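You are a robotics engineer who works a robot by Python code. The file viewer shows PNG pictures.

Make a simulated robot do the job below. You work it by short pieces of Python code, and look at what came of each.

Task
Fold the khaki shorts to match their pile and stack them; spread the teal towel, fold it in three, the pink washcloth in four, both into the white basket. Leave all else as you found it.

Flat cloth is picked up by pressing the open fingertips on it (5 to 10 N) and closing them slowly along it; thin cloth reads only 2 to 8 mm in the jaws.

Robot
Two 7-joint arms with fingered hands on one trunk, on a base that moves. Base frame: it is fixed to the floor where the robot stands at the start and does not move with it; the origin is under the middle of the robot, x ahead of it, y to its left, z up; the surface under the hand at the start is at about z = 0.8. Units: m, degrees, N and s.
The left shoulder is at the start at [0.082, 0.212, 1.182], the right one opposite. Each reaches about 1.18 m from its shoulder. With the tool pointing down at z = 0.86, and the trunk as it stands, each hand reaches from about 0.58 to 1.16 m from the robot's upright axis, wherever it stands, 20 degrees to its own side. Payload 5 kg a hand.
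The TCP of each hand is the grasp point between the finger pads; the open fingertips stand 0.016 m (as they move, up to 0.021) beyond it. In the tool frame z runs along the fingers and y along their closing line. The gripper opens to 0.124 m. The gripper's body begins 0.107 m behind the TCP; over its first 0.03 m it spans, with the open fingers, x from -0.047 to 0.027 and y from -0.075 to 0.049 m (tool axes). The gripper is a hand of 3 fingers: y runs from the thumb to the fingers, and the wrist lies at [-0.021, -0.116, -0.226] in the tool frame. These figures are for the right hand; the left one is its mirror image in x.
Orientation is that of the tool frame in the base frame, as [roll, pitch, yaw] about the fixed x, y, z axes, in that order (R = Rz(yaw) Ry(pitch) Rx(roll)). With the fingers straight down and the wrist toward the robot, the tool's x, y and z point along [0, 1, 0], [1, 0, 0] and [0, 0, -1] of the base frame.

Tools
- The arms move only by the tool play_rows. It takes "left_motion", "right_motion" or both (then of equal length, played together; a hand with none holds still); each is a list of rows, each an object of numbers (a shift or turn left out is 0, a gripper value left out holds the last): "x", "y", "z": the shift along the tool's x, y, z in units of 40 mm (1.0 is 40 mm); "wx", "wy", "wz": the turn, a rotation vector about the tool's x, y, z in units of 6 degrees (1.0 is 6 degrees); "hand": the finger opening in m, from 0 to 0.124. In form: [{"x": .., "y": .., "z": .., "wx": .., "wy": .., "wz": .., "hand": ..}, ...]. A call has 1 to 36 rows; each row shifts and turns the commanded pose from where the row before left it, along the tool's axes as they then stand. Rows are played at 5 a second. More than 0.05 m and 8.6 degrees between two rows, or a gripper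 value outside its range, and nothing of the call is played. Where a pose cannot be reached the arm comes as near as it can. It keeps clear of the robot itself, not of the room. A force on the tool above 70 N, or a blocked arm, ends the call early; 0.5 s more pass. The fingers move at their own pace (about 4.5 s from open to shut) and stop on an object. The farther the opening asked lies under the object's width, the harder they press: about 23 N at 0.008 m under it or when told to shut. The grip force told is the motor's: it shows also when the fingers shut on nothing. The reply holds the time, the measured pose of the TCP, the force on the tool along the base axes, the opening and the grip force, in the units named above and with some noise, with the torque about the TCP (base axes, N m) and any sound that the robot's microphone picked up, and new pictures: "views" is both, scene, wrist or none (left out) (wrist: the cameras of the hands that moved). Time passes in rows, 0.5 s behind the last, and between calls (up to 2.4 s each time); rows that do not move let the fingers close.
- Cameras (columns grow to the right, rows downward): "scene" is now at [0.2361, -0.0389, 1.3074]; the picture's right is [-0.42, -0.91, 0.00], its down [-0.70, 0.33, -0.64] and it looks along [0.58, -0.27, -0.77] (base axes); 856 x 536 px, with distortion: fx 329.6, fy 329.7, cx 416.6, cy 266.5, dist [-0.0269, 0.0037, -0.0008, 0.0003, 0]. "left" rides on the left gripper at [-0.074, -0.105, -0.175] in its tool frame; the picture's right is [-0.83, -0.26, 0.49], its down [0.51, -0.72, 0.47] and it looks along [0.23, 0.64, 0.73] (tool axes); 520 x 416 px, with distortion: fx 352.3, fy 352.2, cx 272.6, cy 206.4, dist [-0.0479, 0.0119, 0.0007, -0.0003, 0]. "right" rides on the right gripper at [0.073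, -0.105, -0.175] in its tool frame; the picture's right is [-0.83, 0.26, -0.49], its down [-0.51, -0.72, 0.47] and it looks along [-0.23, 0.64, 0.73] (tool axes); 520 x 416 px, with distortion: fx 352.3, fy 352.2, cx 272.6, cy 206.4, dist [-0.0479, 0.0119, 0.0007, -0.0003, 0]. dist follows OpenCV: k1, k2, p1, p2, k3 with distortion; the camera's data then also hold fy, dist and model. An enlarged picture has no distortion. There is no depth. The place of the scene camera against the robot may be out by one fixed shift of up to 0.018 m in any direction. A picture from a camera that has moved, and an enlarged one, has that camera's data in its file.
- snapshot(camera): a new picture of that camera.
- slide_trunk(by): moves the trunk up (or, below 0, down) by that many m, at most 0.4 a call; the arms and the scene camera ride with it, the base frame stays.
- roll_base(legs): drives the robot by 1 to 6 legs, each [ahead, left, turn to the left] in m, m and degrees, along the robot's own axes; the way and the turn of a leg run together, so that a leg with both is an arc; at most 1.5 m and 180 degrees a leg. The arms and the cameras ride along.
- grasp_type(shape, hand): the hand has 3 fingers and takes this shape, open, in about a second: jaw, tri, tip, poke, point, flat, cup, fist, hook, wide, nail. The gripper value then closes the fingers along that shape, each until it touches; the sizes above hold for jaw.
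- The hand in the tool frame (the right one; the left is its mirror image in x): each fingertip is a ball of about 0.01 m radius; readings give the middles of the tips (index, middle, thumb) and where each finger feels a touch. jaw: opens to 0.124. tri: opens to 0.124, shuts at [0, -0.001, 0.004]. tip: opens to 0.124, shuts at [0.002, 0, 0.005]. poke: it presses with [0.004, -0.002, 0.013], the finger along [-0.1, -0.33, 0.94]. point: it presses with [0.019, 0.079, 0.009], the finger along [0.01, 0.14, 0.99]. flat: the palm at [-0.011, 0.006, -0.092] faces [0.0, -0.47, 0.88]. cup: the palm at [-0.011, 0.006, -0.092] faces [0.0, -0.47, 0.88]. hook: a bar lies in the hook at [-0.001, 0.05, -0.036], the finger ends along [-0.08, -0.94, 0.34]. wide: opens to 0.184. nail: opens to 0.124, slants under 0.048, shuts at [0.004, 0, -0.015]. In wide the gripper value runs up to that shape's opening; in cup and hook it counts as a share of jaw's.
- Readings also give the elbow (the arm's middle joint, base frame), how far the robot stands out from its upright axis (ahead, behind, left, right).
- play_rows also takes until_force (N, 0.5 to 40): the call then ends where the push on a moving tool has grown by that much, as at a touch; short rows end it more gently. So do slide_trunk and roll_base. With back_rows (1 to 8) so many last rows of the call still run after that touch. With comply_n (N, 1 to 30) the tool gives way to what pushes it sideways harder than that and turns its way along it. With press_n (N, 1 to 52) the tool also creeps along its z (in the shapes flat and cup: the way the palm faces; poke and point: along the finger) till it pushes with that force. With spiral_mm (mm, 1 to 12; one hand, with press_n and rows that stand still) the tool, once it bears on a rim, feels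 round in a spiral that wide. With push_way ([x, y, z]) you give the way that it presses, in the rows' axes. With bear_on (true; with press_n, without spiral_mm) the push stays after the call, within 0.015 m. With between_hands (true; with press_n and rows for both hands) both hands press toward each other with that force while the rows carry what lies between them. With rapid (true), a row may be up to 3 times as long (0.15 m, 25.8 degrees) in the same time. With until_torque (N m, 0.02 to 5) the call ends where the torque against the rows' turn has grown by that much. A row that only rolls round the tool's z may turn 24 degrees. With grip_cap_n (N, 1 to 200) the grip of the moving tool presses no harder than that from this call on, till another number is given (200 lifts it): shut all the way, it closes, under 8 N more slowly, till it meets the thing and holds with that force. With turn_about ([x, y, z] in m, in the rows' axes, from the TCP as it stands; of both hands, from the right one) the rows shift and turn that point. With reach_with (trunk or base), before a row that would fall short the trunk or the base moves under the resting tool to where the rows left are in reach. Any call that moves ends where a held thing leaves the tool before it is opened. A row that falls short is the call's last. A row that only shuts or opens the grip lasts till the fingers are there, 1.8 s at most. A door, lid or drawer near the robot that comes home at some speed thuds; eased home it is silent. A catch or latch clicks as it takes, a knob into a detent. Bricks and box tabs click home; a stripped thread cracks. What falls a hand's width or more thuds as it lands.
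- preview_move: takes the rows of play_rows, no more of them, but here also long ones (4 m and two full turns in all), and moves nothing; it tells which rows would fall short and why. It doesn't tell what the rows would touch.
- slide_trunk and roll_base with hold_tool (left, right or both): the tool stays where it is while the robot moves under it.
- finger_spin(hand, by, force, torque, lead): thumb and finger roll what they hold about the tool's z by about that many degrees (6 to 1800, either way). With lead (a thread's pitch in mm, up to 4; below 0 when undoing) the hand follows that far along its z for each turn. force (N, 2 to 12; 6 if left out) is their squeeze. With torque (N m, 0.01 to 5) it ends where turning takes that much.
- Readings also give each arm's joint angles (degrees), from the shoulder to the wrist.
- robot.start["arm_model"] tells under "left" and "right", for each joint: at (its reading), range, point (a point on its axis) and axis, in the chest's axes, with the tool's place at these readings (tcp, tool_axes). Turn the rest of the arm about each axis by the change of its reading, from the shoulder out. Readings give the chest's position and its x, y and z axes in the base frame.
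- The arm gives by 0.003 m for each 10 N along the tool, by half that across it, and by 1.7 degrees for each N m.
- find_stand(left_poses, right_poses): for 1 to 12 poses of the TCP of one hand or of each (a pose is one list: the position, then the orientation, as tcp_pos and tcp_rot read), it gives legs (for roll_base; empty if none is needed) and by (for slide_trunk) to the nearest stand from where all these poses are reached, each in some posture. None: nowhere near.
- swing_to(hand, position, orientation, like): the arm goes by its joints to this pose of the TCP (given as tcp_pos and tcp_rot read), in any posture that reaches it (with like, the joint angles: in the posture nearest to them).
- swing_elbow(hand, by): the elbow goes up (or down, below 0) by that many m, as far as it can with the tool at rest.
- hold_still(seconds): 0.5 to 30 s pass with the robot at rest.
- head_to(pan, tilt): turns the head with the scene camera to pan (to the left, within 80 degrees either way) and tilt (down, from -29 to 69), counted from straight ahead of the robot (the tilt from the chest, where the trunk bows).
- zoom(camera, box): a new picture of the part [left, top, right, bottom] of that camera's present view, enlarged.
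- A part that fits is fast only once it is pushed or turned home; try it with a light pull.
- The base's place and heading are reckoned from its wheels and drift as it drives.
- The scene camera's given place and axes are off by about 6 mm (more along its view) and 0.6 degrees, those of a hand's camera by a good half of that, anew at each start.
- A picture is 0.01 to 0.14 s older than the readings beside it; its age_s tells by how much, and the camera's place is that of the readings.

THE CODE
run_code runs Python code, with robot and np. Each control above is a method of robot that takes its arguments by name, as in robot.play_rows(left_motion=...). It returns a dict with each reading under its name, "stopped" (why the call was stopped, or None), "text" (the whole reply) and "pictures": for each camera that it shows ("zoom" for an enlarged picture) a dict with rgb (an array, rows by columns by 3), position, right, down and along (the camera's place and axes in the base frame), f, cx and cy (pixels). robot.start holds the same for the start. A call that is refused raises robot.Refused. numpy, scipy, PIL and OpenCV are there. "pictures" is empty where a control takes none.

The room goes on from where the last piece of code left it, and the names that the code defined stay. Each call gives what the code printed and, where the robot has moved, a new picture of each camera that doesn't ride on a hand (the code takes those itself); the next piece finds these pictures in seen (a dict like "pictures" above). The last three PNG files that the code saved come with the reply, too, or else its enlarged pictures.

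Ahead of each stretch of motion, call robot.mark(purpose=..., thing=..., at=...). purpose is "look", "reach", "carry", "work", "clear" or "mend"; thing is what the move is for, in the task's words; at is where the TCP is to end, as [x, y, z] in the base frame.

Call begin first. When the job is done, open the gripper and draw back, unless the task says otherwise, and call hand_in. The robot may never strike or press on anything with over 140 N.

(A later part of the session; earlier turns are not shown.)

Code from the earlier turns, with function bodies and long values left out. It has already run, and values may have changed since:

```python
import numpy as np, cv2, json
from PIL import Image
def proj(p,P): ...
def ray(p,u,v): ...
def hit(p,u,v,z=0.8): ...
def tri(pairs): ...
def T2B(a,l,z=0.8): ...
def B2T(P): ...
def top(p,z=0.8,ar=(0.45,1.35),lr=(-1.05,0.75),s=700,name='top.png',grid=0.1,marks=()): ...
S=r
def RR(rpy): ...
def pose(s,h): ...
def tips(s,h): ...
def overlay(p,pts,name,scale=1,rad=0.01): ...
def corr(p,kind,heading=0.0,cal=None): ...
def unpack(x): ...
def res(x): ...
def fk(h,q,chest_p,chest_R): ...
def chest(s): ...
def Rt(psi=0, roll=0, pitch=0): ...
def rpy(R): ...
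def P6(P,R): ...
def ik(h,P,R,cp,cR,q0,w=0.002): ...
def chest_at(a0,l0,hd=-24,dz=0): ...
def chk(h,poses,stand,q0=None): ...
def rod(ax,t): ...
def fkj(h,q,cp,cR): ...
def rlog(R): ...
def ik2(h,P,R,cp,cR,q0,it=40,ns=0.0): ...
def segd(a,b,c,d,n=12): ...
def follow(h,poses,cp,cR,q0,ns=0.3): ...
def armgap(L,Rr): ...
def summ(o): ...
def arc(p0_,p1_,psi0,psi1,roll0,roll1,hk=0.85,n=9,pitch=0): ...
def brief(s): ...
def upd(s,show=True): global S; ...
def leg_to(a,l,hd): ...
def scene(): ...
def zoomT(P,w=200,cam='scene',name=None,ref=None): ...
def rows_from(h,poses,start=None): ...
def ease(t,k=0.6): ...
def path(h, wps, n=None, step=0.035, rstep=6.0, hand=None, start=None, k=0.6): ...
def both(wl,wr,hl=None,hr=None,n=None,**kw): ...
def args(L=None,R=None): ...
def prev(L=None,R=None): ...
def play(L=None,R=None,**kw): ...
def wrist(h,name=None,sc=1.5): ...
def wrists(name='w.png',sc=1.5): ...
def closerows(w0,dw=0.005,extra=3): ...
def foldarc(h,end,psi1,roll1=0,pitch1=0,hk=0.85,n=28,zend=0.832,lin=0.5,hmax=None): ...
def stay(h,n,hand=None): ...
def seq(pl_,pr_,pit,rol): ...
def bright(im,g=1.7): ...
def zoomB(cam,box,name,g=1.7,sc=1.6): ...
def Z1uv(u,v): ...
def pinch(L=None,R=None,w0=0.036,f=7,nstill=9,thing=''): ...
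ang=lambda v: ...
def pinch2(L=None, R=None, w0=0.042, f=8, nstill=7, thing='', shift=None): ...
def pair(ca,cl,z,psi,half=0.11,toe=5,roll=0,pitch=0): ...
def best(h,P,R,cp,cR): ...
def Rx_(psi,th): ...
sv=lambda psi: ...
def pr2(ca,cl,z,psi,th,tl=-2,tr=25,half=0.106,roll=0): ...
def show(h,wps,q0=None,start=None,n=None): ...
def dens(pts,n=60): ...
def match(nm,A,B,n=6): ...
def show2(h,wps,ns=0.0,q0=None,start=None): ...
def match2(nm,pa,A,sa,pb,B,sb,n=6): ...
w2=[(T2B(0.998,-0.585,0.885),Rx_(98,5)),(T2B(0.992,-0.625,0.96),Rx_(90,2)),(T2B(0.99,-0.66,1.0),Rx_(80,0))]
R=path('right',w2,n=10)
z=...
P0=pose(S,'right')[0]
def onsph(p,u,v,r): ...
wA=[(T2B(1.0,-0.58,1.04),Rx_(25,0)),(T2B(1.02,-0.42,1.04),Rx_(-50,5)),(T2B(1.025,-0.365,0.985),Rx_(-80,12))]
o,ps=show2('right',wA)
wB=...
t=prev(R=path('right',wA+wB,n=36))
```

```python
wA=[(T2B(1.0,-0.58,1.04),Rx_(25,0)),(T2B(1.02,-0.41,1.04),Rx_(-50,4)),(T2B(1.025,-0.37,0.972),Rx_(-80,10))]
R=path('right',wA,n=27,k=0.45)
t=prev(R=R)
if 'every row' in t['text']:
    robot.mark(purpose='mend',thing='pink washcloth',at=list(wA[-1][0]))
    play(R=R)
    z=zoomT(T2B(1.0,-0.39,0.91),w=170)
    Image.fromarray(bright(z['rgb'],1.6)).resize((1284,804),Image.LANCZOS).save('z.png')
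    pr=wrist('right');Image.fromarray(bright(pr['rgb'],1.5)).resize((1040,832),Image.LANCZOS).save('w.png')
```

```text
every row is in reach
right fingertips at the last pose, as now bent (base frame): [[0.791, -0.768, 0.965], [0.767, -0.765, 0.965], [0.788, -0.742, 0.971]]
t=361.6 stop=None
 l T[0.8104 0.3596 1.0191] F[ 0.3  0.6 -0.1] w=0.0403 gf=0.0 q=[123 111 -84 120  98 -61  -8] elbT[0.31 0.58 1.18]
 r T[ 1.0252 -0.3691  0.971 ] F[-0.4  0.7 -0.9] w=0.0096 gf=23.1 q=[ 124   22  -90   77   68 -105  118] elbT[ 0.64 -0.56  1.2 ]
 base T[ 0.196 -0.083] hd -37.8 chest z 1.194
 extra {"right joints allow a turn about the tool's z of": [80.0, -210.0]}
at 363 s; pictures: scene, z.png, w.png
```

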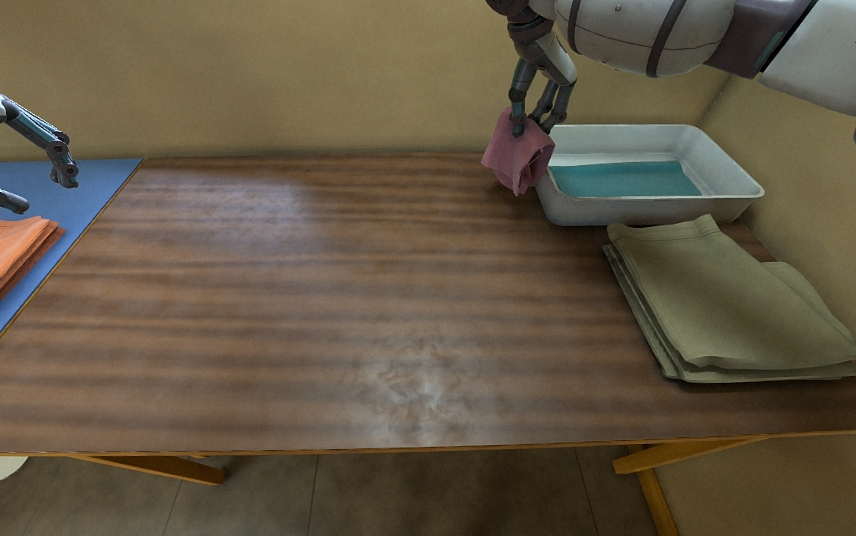

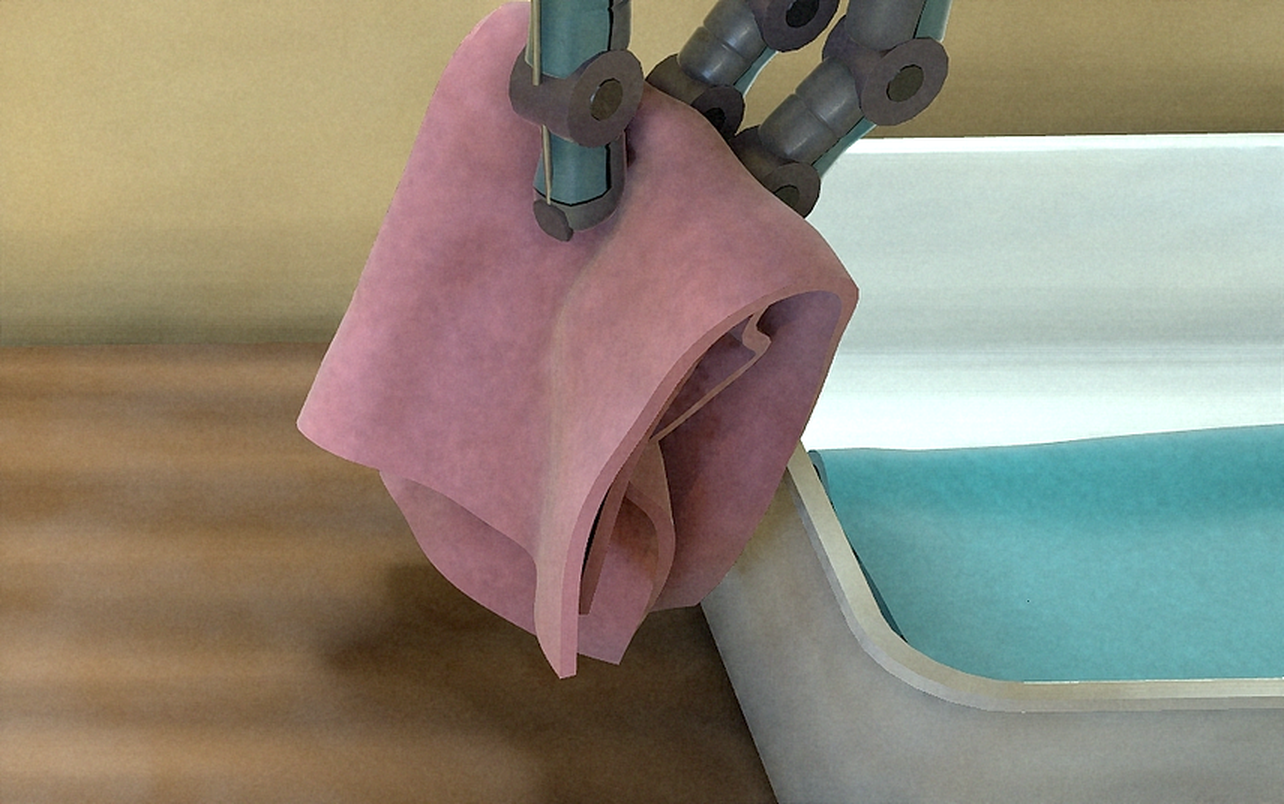

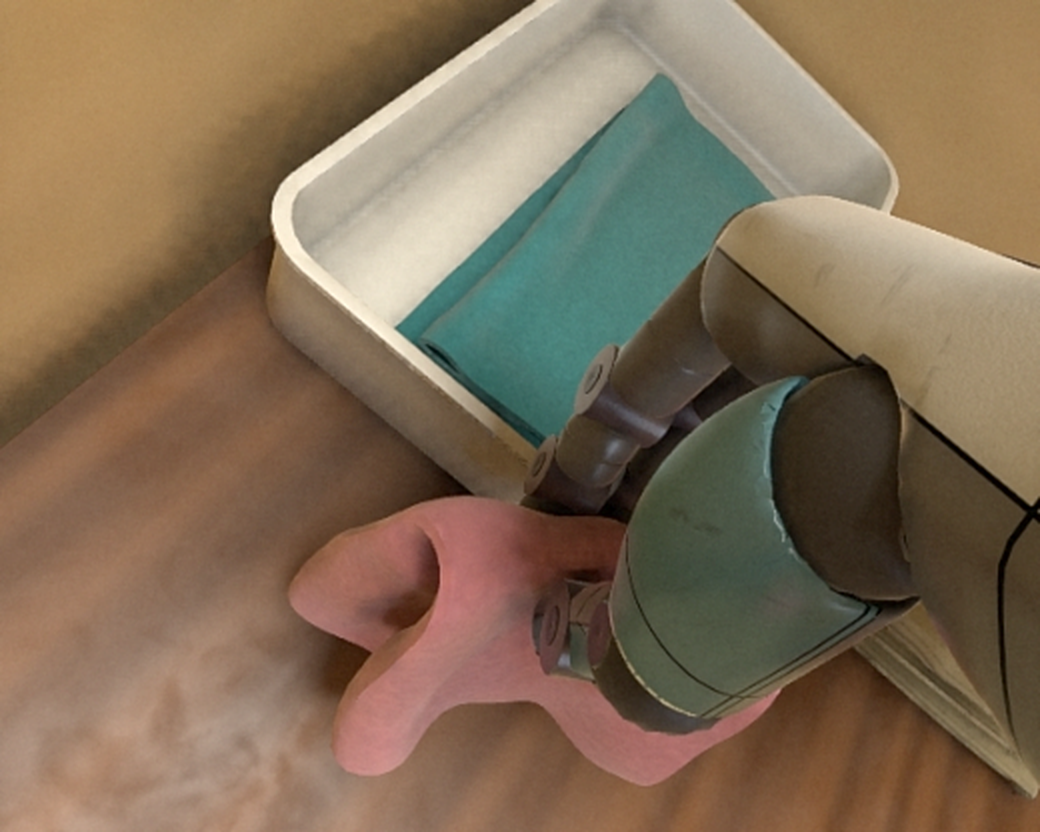

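```python
wB=[(T2B(1.025,-0.44,0.948),Rx_(-84,13)),(T2B(1.025,-0.50,0.922),Rx_(-86,16)),(T2B(1.025,-0.55,0.888),Rx_(-88,19)),(T2B(1.025,-0.60,0.870),Rx_(-88,20)),(T2B(1.025,-0.655,0.860),Rx_(-88,20))]
R=path('right',wB,n=22,k=0.35)
t=prev(R=R)
if 'every row' in t['text']:
    robot.mark(purpose='carry',thing='pink washcloth',at=list(T2B(1.025,-0.68,0.852)))
    play(R=R)
    z=zoomT(T2B(1.02,-0.60,0.86),w=160)
    Image.fromarray(bright(z['rgb'],1.6)).resize((1284,804),Image.LANCZOS).save('z.png')
    pr=wrist('right');Image.fromarray(bright(pr['rgb'],1.6)).resize((1040,832),Image.LANCZOS).save('w.png')
```

```text
every row is in reach
right fingertips at the last pose, as now bent (base frame): [[0.674, -1.025, 0.853], [0.65, -1.022, 0.849], [0.666, -1.0, 0.862]]
t=367.8 stop=None
 l T[0.8103 0.3595 1.0192] F[0.4 0.5 0. ] w=0.0403 gf=0.0 q=[123 111 -83 120  98 -61  -8] elbT[0.3  0.58 1.18]
 r T[ 1.0239 -0.6539  0.8597] F[-0.1  1.4 -0.1] w=0.0094 gf=23.0 q=[115  36 -88  59  70 -88  98] elbT[ 0.56 -0.65  1.14]
 base T[ 0.196 -0.083] hd -37.8 chest z 1.194
 extra {"right joints allow a turn about the tool's z of": [40.0, -140.0]}
at 368 s; pictures: scene, z.png, w.png
```

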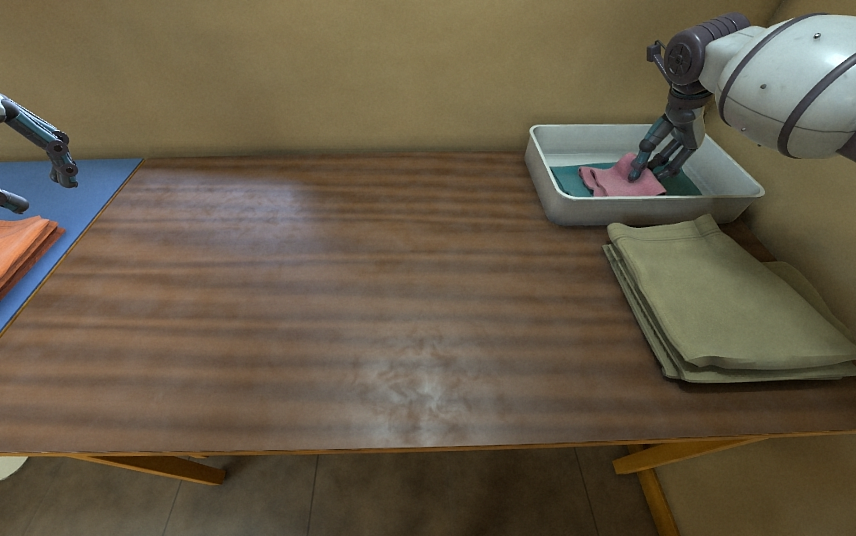

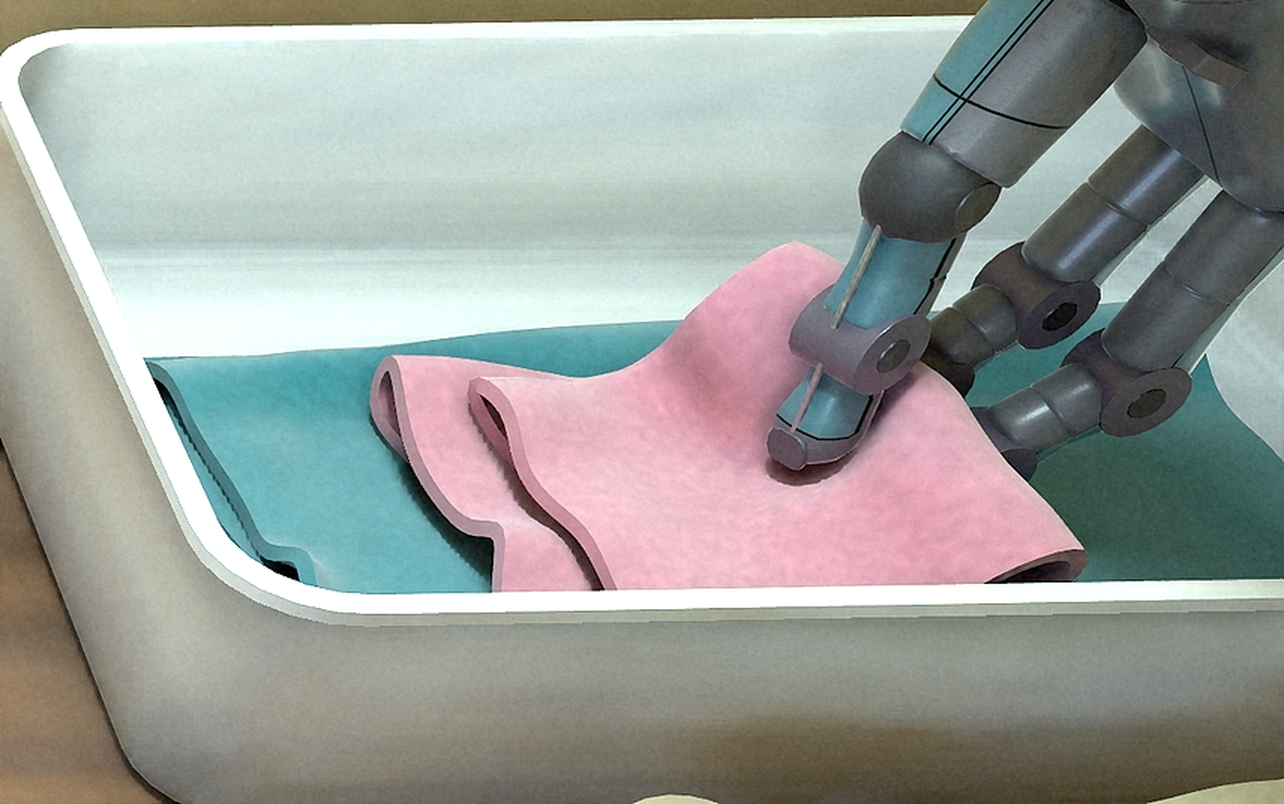

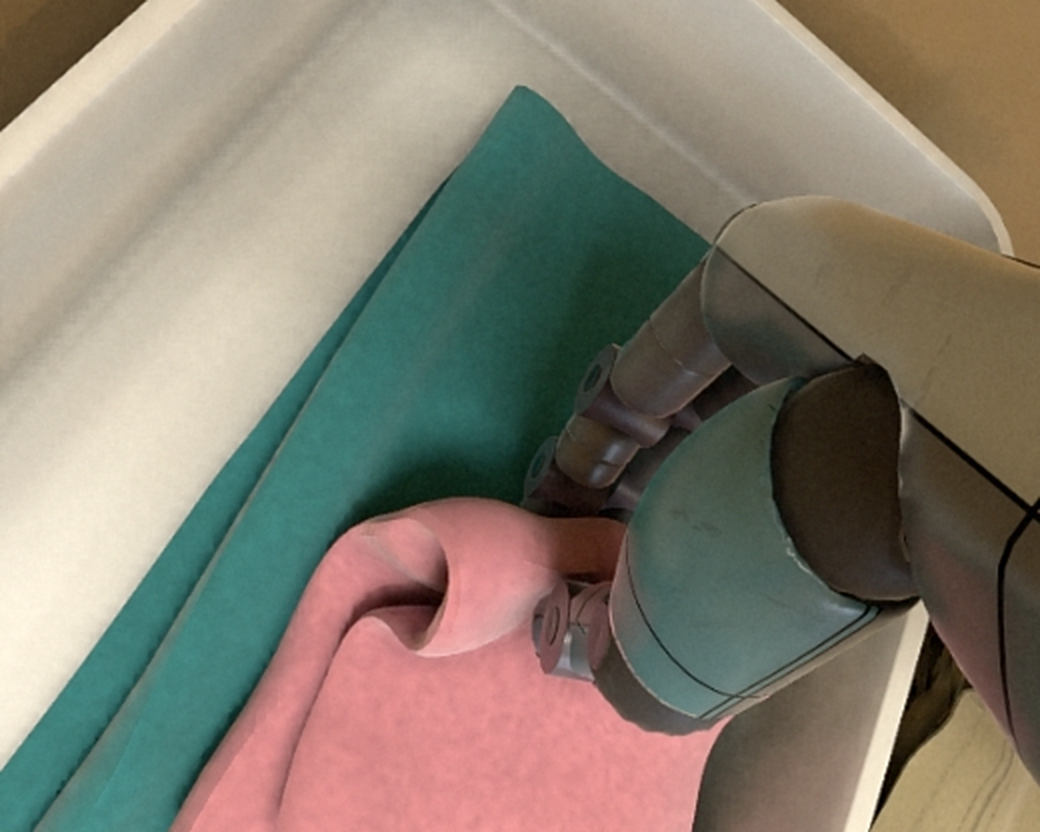

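```python
for nm,(u,v),zz in (('bottom far',(378,400),0.833),('top far',(474,400),0.842),('bottom mid',(492,530),0.835),('top mid',(570,540),0.84),('bottom near',(495,590),0.83),('top near',(608,590),0.838),('nose near',(1085,560),0.855),('nose far',(795,243),0.87)):
    print(nm,B2T(hit(z,u/1.5,v/1.5,zz)).round(3))
top(z,z=0.836,ar=(0.92,1.14),lr=(-0.76,-0.46),s=3000,name='t1.png',grid=0.02)
print([B2T(x).round(3) for x in tips(S,'right')])
```

```text
bottom far [ 1.065 -0.552  0.833]
top far [ 1.051 -0.572  0.842]
bottom mid [ 1.001 -0.561  0.835]
top mid [ 0.989 -0.577  0.84 ]
bottom near [ 0.981 -0.557  0.83 ]
top near [ 0.97  -0.581  0.838]
nose near [ 0.957 -0.698  0.855]
nose far [ 1.085 -0.669  0.87 ]
[array([ 1.033, -0.661,  0.854]), array([ 1.009, -0.668,  0.85 ]), array([ 1.016, -0.643,  0.861])]
at 368 s; pictures: t1.png
```

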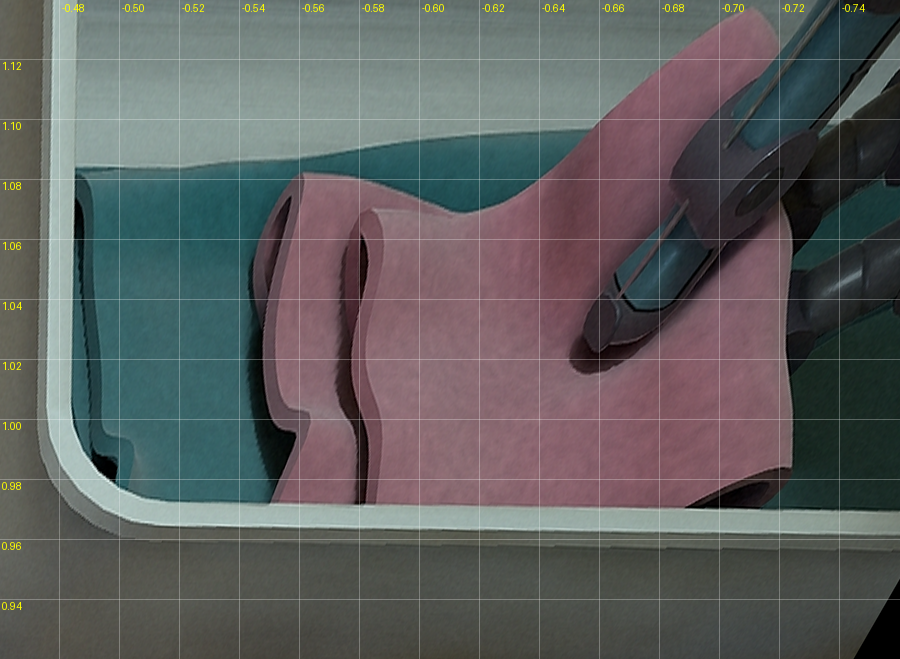

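```python
R1=path('right',[(T2B(1.025,-0.668,0.849),Rx_(-88,3))],n=6,k=0.4)
t=prev(R=R1)
if 'every row' in t['text']:
    play(R=R1)
    z=zoomT(T2B(1.02,-0.62,0.86),w=160)
    Image.fromarray(bright(z['rgb'],1.6)).save('z0.png')
    robot.mark(purpose='clear',thing='pink washcloth',at=list(T2B(1.025,-0.67,0.851)))
    R=path('right',[(T2B(1.025,-0.67,0.851),Rx_(-88,3))],n=9,hand=0.06,k=0.2)
    play(R=R)
    z=zoomT(T2B(1.02,-0.62,0.86),w=160)
    Image.fromarray(bright(z['rgb'],1.6)).resize((1284,804),Image.LANCZOS).save('z.png')
    pr=wrist('right');Image.fromarray(bright(pr['rgb'],1.6)).resize((1040,832),Image.LANCZOS).save('w.png')
```

```text
every row is in reach
right fingertips at the last pose, as now bent (base frame): [[0.669, -1.039, 0.846], [0.644, -1.037, 0.843], [0.661, -1.013, 0.848]]
t=369.5 stop=None
 l T[0.8102 0.3598 1.0192] F[0.4 0.5 0. ] w=0.0403 gf=0.1 q=[123 111 -83 120  98 -61  -8] elbT[0.31 0.58 1.18]
 r T[ 1.0251 -0.6679  0.85  ] F[-0.1  2.   1.9] w=0.0091 gf=23.3 q=[117  35 -96  64  58 -90 106] elbT[ 0.57 -0.65  1.15]
 base T[ 0.196 -0.083] hd -37.8 chest z 1.193
 extra {"right joints allow a turn about the tool's z of": [50.0, -150.0]}
t=373.0 stop=None
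 l T[0.8103 0.3597 1.0192] F[0.4 0.5 0.1] w=0.0403 gf=0.0 q=[123 111 -83 120  98 -61  -8] elbT[0.31 0.58 1.18]
 r T[ 1.0246 -0.6701  0.8501] F[-0.1  1.3  0.2] w=0.0602 gf=0.0 q=[117  35 -96  64  58 -90 106] elbT[ 0.57 -0.65  1.15]
 base T[ 0.196 -0.083] hd -37.8 chest z 1.193
 extra {"right joints allow a turn about the tool's z of": [50.0, -150.0]}
at 373 s; pictures: scene, z0.png, z.png, w.png
```

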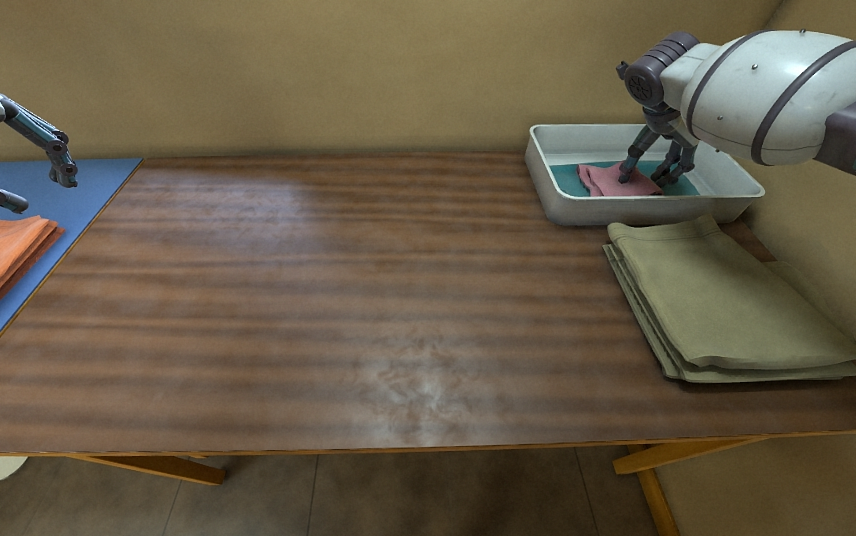

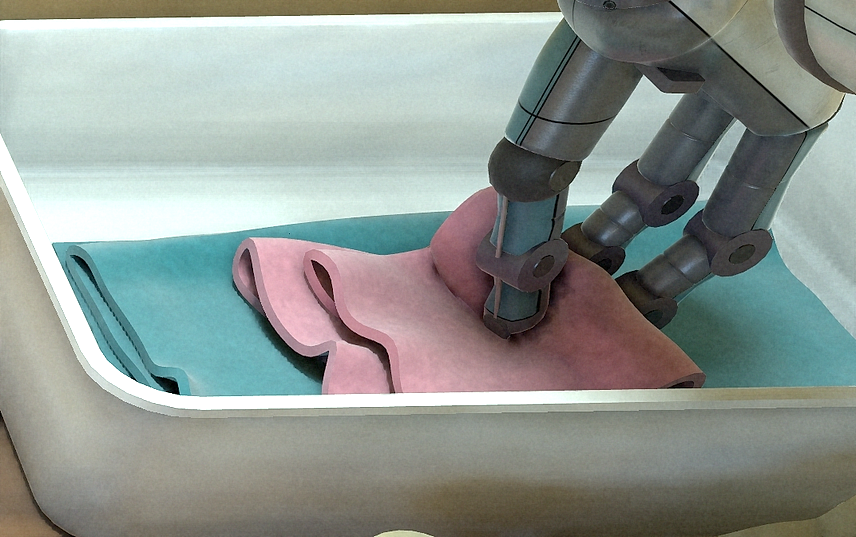

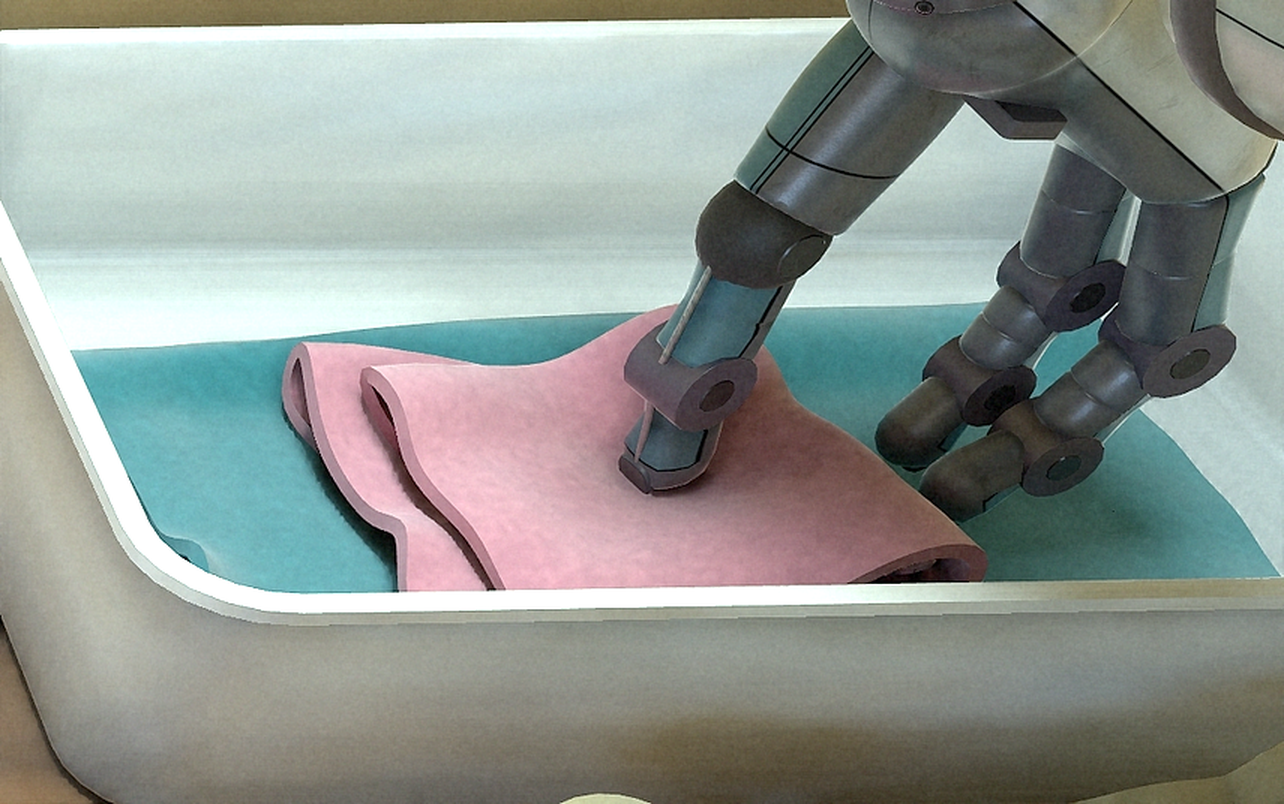

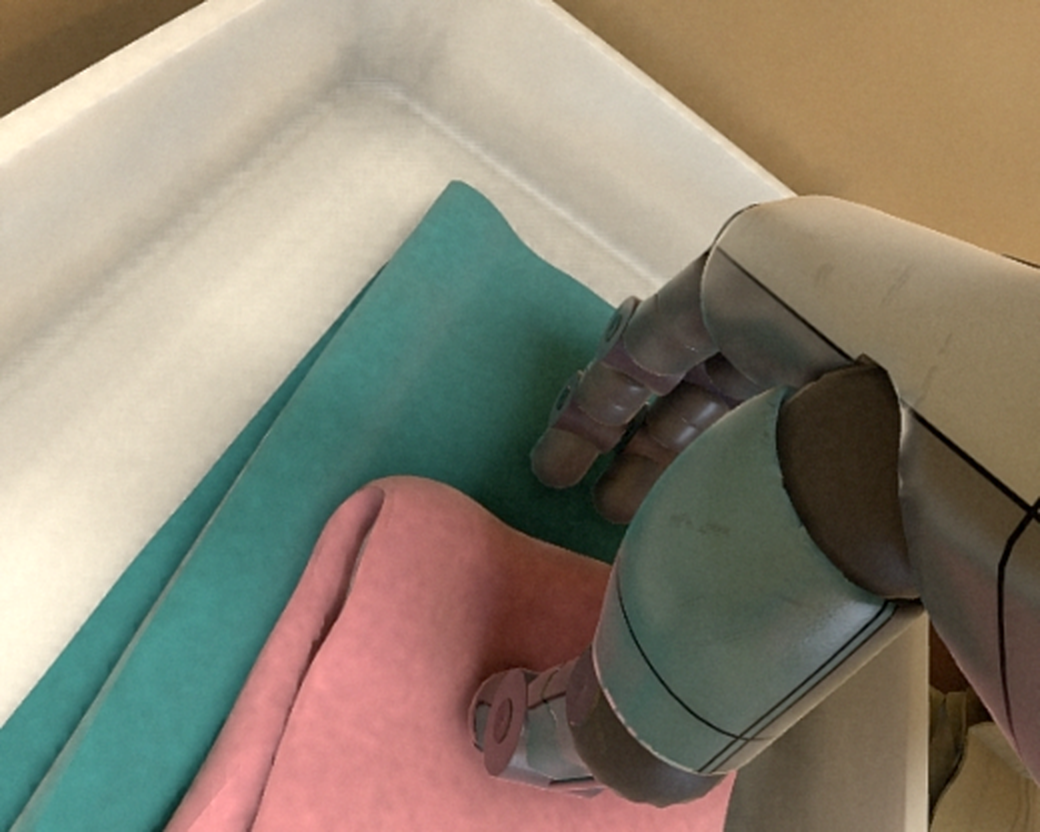

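```python
wC=[(T2B(1.024,-0.668,0.90),Rx_(-86,3)),(T2B(0.99,-0.65,0.99),Rx_(-60,1)),(T2B(0.90,-0.61,1.05),Rx_(-28,0))]
o,ps=show2('right',wC)
R=path('right',wC,n=14)
R=[(p[0],p[1],0.06 if i<4 else 0.10) for i,p in enumerate(R)]
L=stay('left',14,0.10)
t=prev(L,R)
if 'every row' in t['text']:
    robot.mark(purpose='clear',thing='pink washcloth',at=list(wC[-1][0]))
    play(L,R)
    z=zoomT(T2B(1.02,-0.63,0.85),w=190)
    Image.fromarray(bright(z['rgb'],1.6)).resize((1284,804),Image.LANCZOS).save('z.png')
    pr=wrist('right');Image.fromarray(bright(pr['rgb'],1.6)).resize((1040,832),Image.LANCZOS).save('w.png')
    top(pr,z=0.83,ar=(0.88,1.22),lr=(-0.90,-0.42),s=2000,name='t1.png',grid=0.02)
    Image.fromarray(bright(np.array(Image.open('t1.png')),1.6)).save('t1.png')
```

```text
right [ 1.025 -0.67   0.867] e 0.0002 0.00 [118  35 -96  65  58 -90 105] m 25 elb [ 0.57 -0.65  1.16] wr [ 1.   -0.57  1.1 ]
right [ 1.018 -0.664  0.935] e 0.0000 0.00 [123  39 -95  72  58 -90  97] m 25 elb [ 0.55 -0.67  1.19] wr [ 0.97 -0.56  1.16]
right [ 0.986 -0.648  0.995] e 0.0000 0.00 [126  47 -93  85  58 -86  83] m 29 elb [ 0.49 -0.71  1.21] wr [ 0.91 -0.56  1.22]
right [ 0.938 -0.626  1.035] e 0.0000 0.00 [128  55 -91  97  61 -80  69] m 35 elb [ 0.43 -0.74  1.22] wr [ 0.84 -0.57  1.26]
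right [ 0.9  -0.61  1.05] e 0.0001 0.04 [129  61 -89 104  64 -77  60] m 38 elb [ 0.39 -0.76  1.22] wr [ 0.79 -0.57  1.28]
right [ 0.9  -0.61  1.05] e 0.0001 0.04 [129  61 -89 104  64 -77  60] m 38 elb [ 0.39 -0.76  1.22] wr [ 0.79 -0.57  1.28]
every row is in reach
left fingertips at the last pose, as now bent (base frame): [[0.898, -0.03, 1.014], [0.917, -0.016, 1.014], [0.869, 0.025, 1.016]]
right fingertips at the last pose, as now bent (base frame): [[0.607, -0.949, 1.045], [0.587, -0.964, 1.045], [0.55, -0.891, 1.046]]
t=376.2 stop=None
 l T[0.8101 0.3598 1.0193] F[ 0.1  0.5 -0.2] w=0.1003 gf=0.0 q=[123 111 -83 120  98 -61  -8] elbT[0.3  0.58 1.18]
 r T[ 0.9004 -0.6086  1.05  ] F[-0.1  0.6 -0.2] w=0.1001 gf=0.2 q=[131  60 -91 104  64 -77  60] elbT[ 0.39 -0.76  1.23]
 base T[ 0.196 -0.083] hd -37.8 chest z 1.193
 extra {"left joints allow a turn about the tool's z of": [110.0, -100.0], "right joints allow a turn about the tool's z of": [140.0, -200.0]}
at 376 s; pictures: scene, z.png, w.png, t1.png
```

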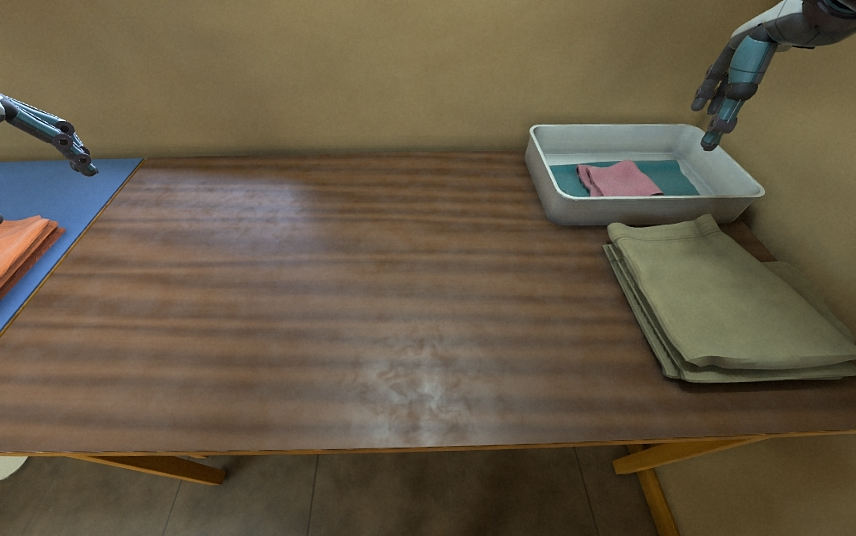

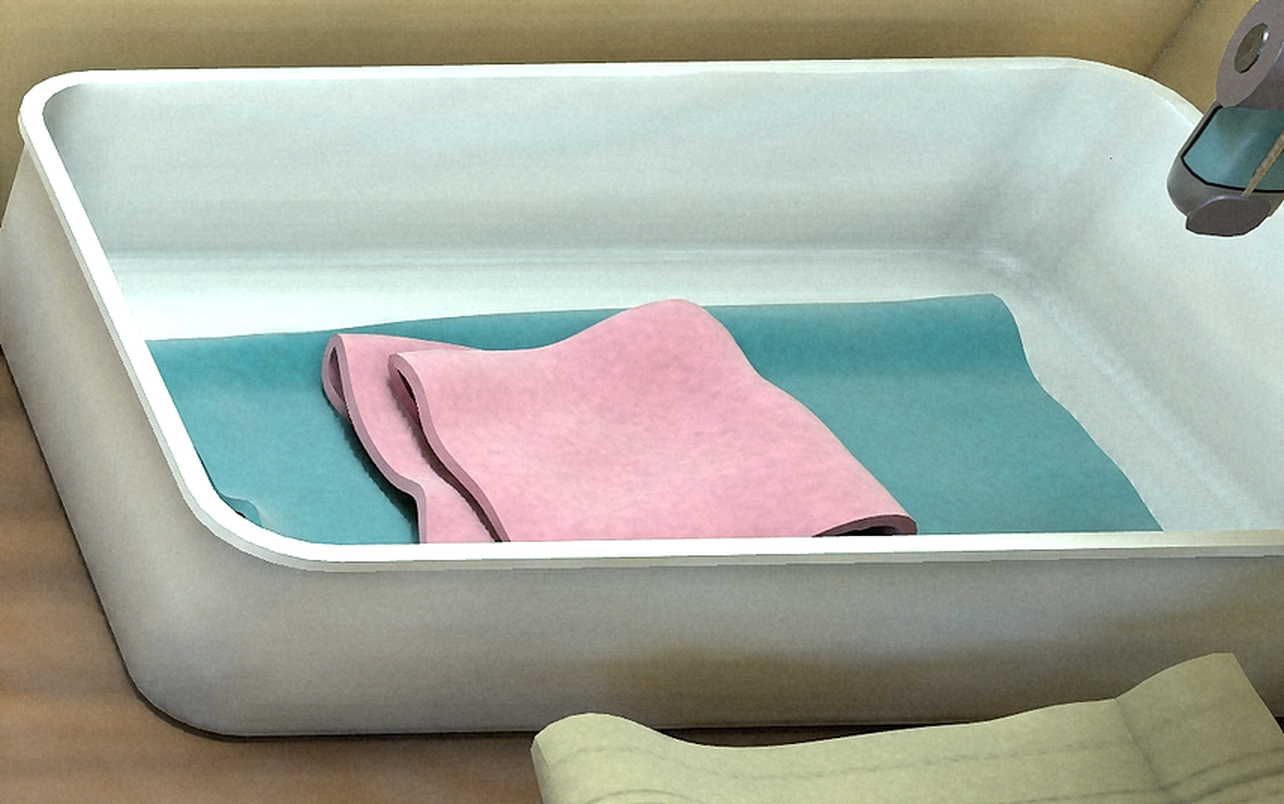

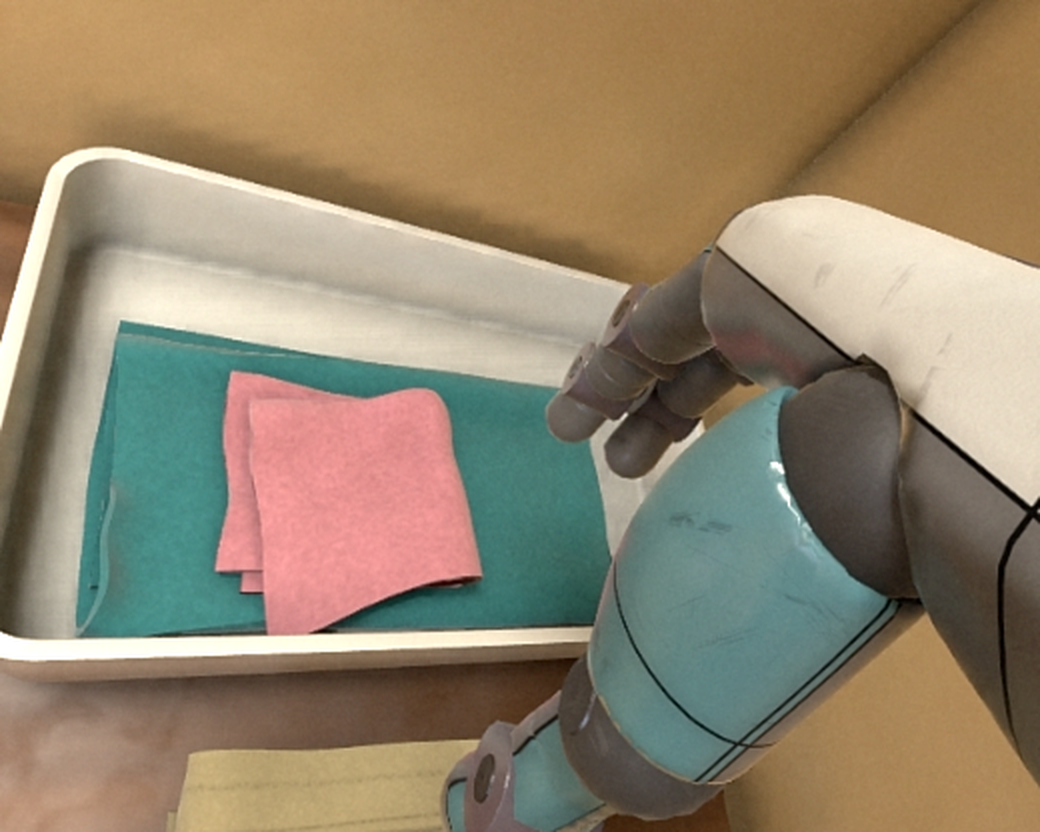

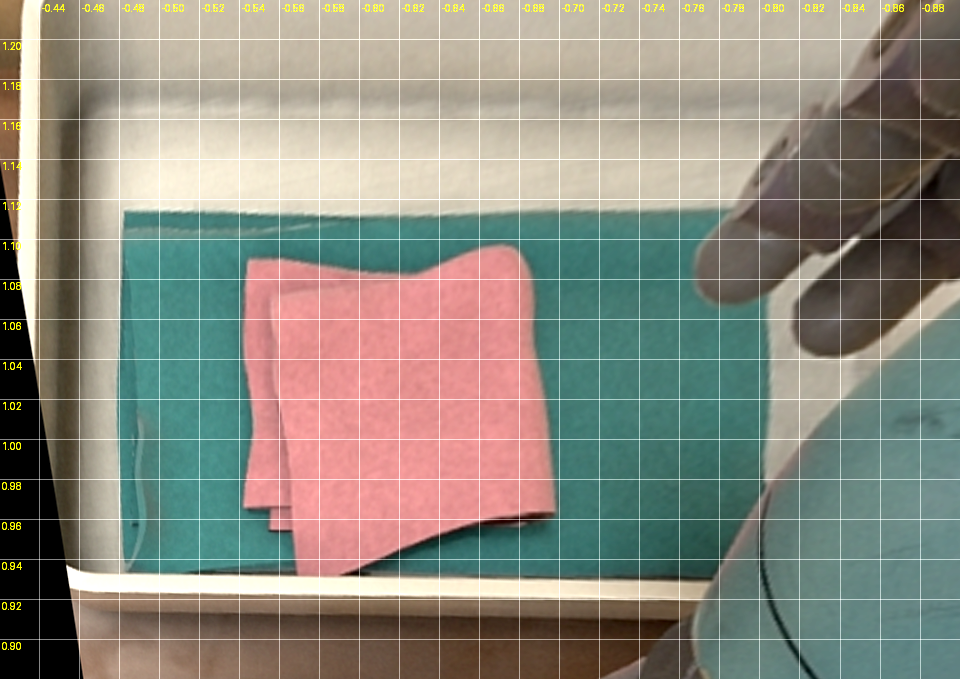

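```python
zr=zoomB('right',[80,170,270,322],'zr.png',g=1.6,sc=2)
z=zoomT(T2B(0.72,-0.68,0.84),w=330)
Image.fromarray(bright(z['rgb'],1.4)).resize((1284,804),Image.LANCZOS).save('z.png')
p0=robot.start['pictures']['scene']['rgb'];p=scene()
Image.fromarray(np.vstack([p0,p['rgb']])).save('cmp.png')
```

```text
at 376 s; pictures: zr.png, z.png, cmp.png
```

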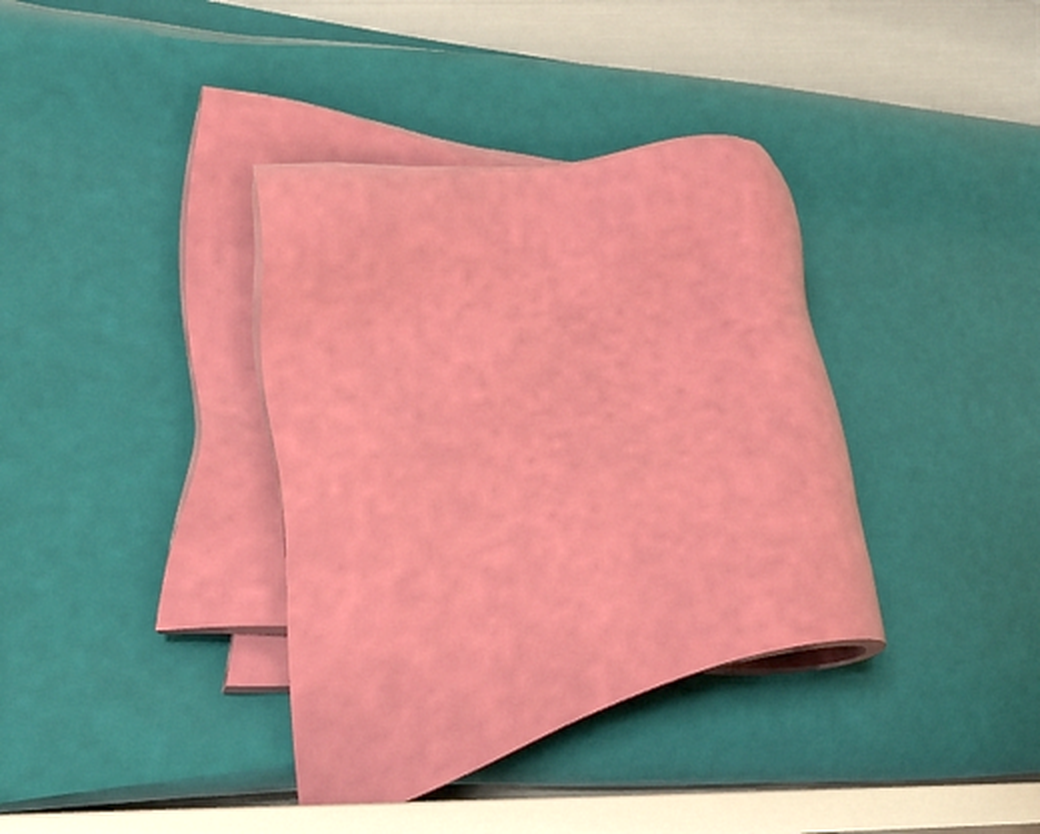

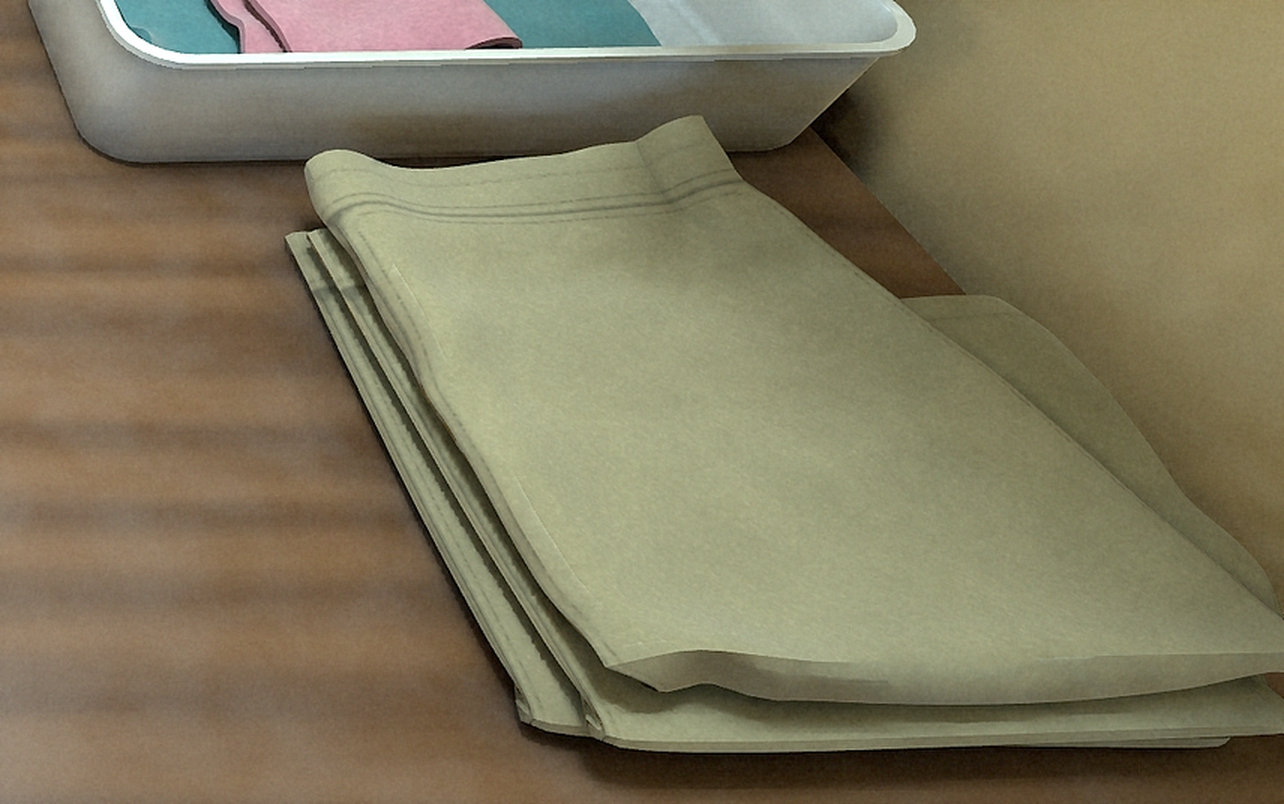

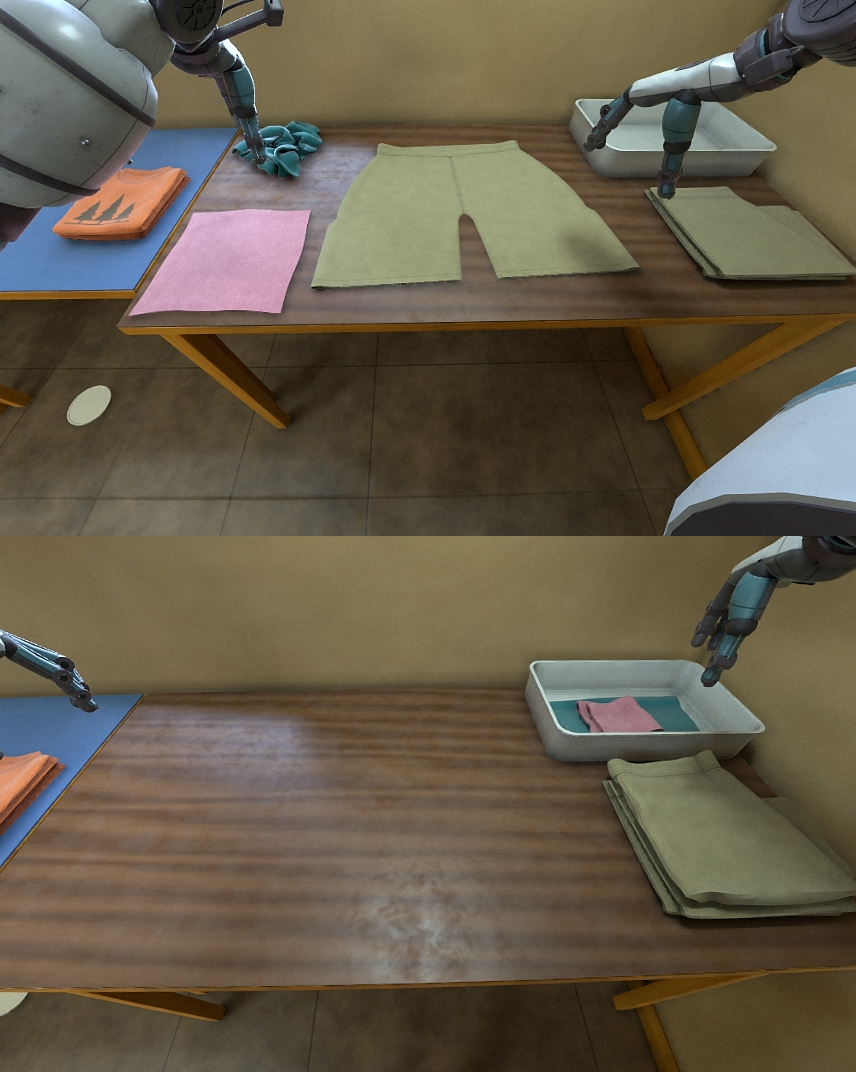

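```python
p0=corr(robot.start['pictures']['scene'],'scene',0.0)
C=[B2T(hit(p0,u,v,0.806)) for u,v in ((192,212),(310,210),(281,313),(130,315))]
print(np.round(C,3),[round(float(np.linalg.norm(C[i]-C[(i+1)%4])),3) for i in range(4)])
pts={'bot fold corner':(203,87,0.838),'top fold corner':(254,166,0.843),'nose far':(765,150,0.852),'nose near':(886,645,0.84),'top outer corner':(303,849,0.832),'bot outer corner':(225,690,0.826),'bot inner corner':(157,631,0.83),'nose mid':(835,400,0.835)}
Q={k:B2T(hit(zr,u/2,v/2,zz)) for k,(u,v,zz) in pts.items()}
for k,v in Q.items():print(k,v.round(3))
print(cv2.minAreaRect((np.array([v[:2] for v in Q.values()])*1000).astype(np.float32)))
print(B2T(zr['position']))
```

```text
[[0.822 0.541 0.806]
 [0.82  0.269 0.806]
 [0.546 0.271 0.806]
 [0.548 0.54  0.806]] [0.272, 0.274, 0.269, 0.274]
bot fold corner [ 1.085 -0.544  0.838]
top fold corner [ 1.064 -0.554  0.843]
nose far [ 1.08  -0.669  0.852]
nose near [ 0.96  -0.693  0.84 ]
top outer corner [ 0.923 -0.57   0.832]
bot outer corner [ 0.955 -0.556  0.826]
bot inner corner [ 0.966 -0.542  0.83 ]
nose mid [ 1.022 -0.69   0.835]
((1003.3373413085938, -618.17724609375), (151.0723419189453, 161.16539001464844), 89.34648132324219)
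[ 0.84601966 -0.49303636  1.22183577]
at 376 s; pictures: none, as the robot has not moved
```

```python
Rn=Rx_(38,9)
fc=T2B(1.003,-0.598,0.850)
Pn=fc-Rn@np.array([-0.003,0.02,0.005])
print(B2T(Pn))
w=[(T2B(0.975,-0.612,0.95),Rx_(20,6)),(Pn+[0,0,0.035],Rn),(Pn,Rn)]
R=path('right',w,n=20,hand=0.02,k=0.7);R=R+[R[-1]]*3
t=prev(R=R)
if 'every row' in t['text']:
    robot.mark(purpose='mend',thing='pink washcloth',at=list(Pn))
    play(R=R)
    print([B2T(x).round(4) for x in tips(S,'right')])
    z=zoomT(T2B(1.02,-0.62,0.86),w=160)
    Image.fromarray(bright(z['rgb'],1.6)).resize((1284,804),Image.LANCZOS).save('z.png')
    pr=wrist('right');Image.fromarray(bright(pr['rgb'],1.6)).resize((1040,832),Image.LANCZOS).save('w.png')
```

```text
[ 0.9862032  -0.60731605  0.85806713]
every row is in reach
right fingertips at the last pose, as now bent (base frame): [[0.708, -0.933, 0.844], [0.714, -0.957, 0.844], [0.595, -0.971, 0.863]]
t=380.9 stop=None
 l T[0.8103 0.3597 1.0192] F[ 0.2  0.3 -0.1] w=0.1003 gf=0.0 q=[123 111 -83 120  98 -61  -8] elbT[0.3  0.58 1.18]
 r T[ 0.9867 -0.607   0.8583] F[0.1 0.7 0.5] w=0.0211 gf=0.0 q=[113  46 -86  68 101 -62 -34] elbT[ 0.5  -0.71  1.13]
 base T[ 0.196 -0.083] hd -37.8 chest z 1.194
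 extra {'left_mean force': [0.39, 0.19, -0.09], 'right_mean force': [0.43, 0.64, 0.45], "right joints allow a turn about the tool's z of": [190.0, -60.0]}
[array([ 0.9969, -0.5882,  0.8513]), array([ 1.0111, -0.6065,  0.8504]), array([ 0.9707, -0.6192,  0.8584])]
at 381 s; pictures: scene, z.png, w.png
```

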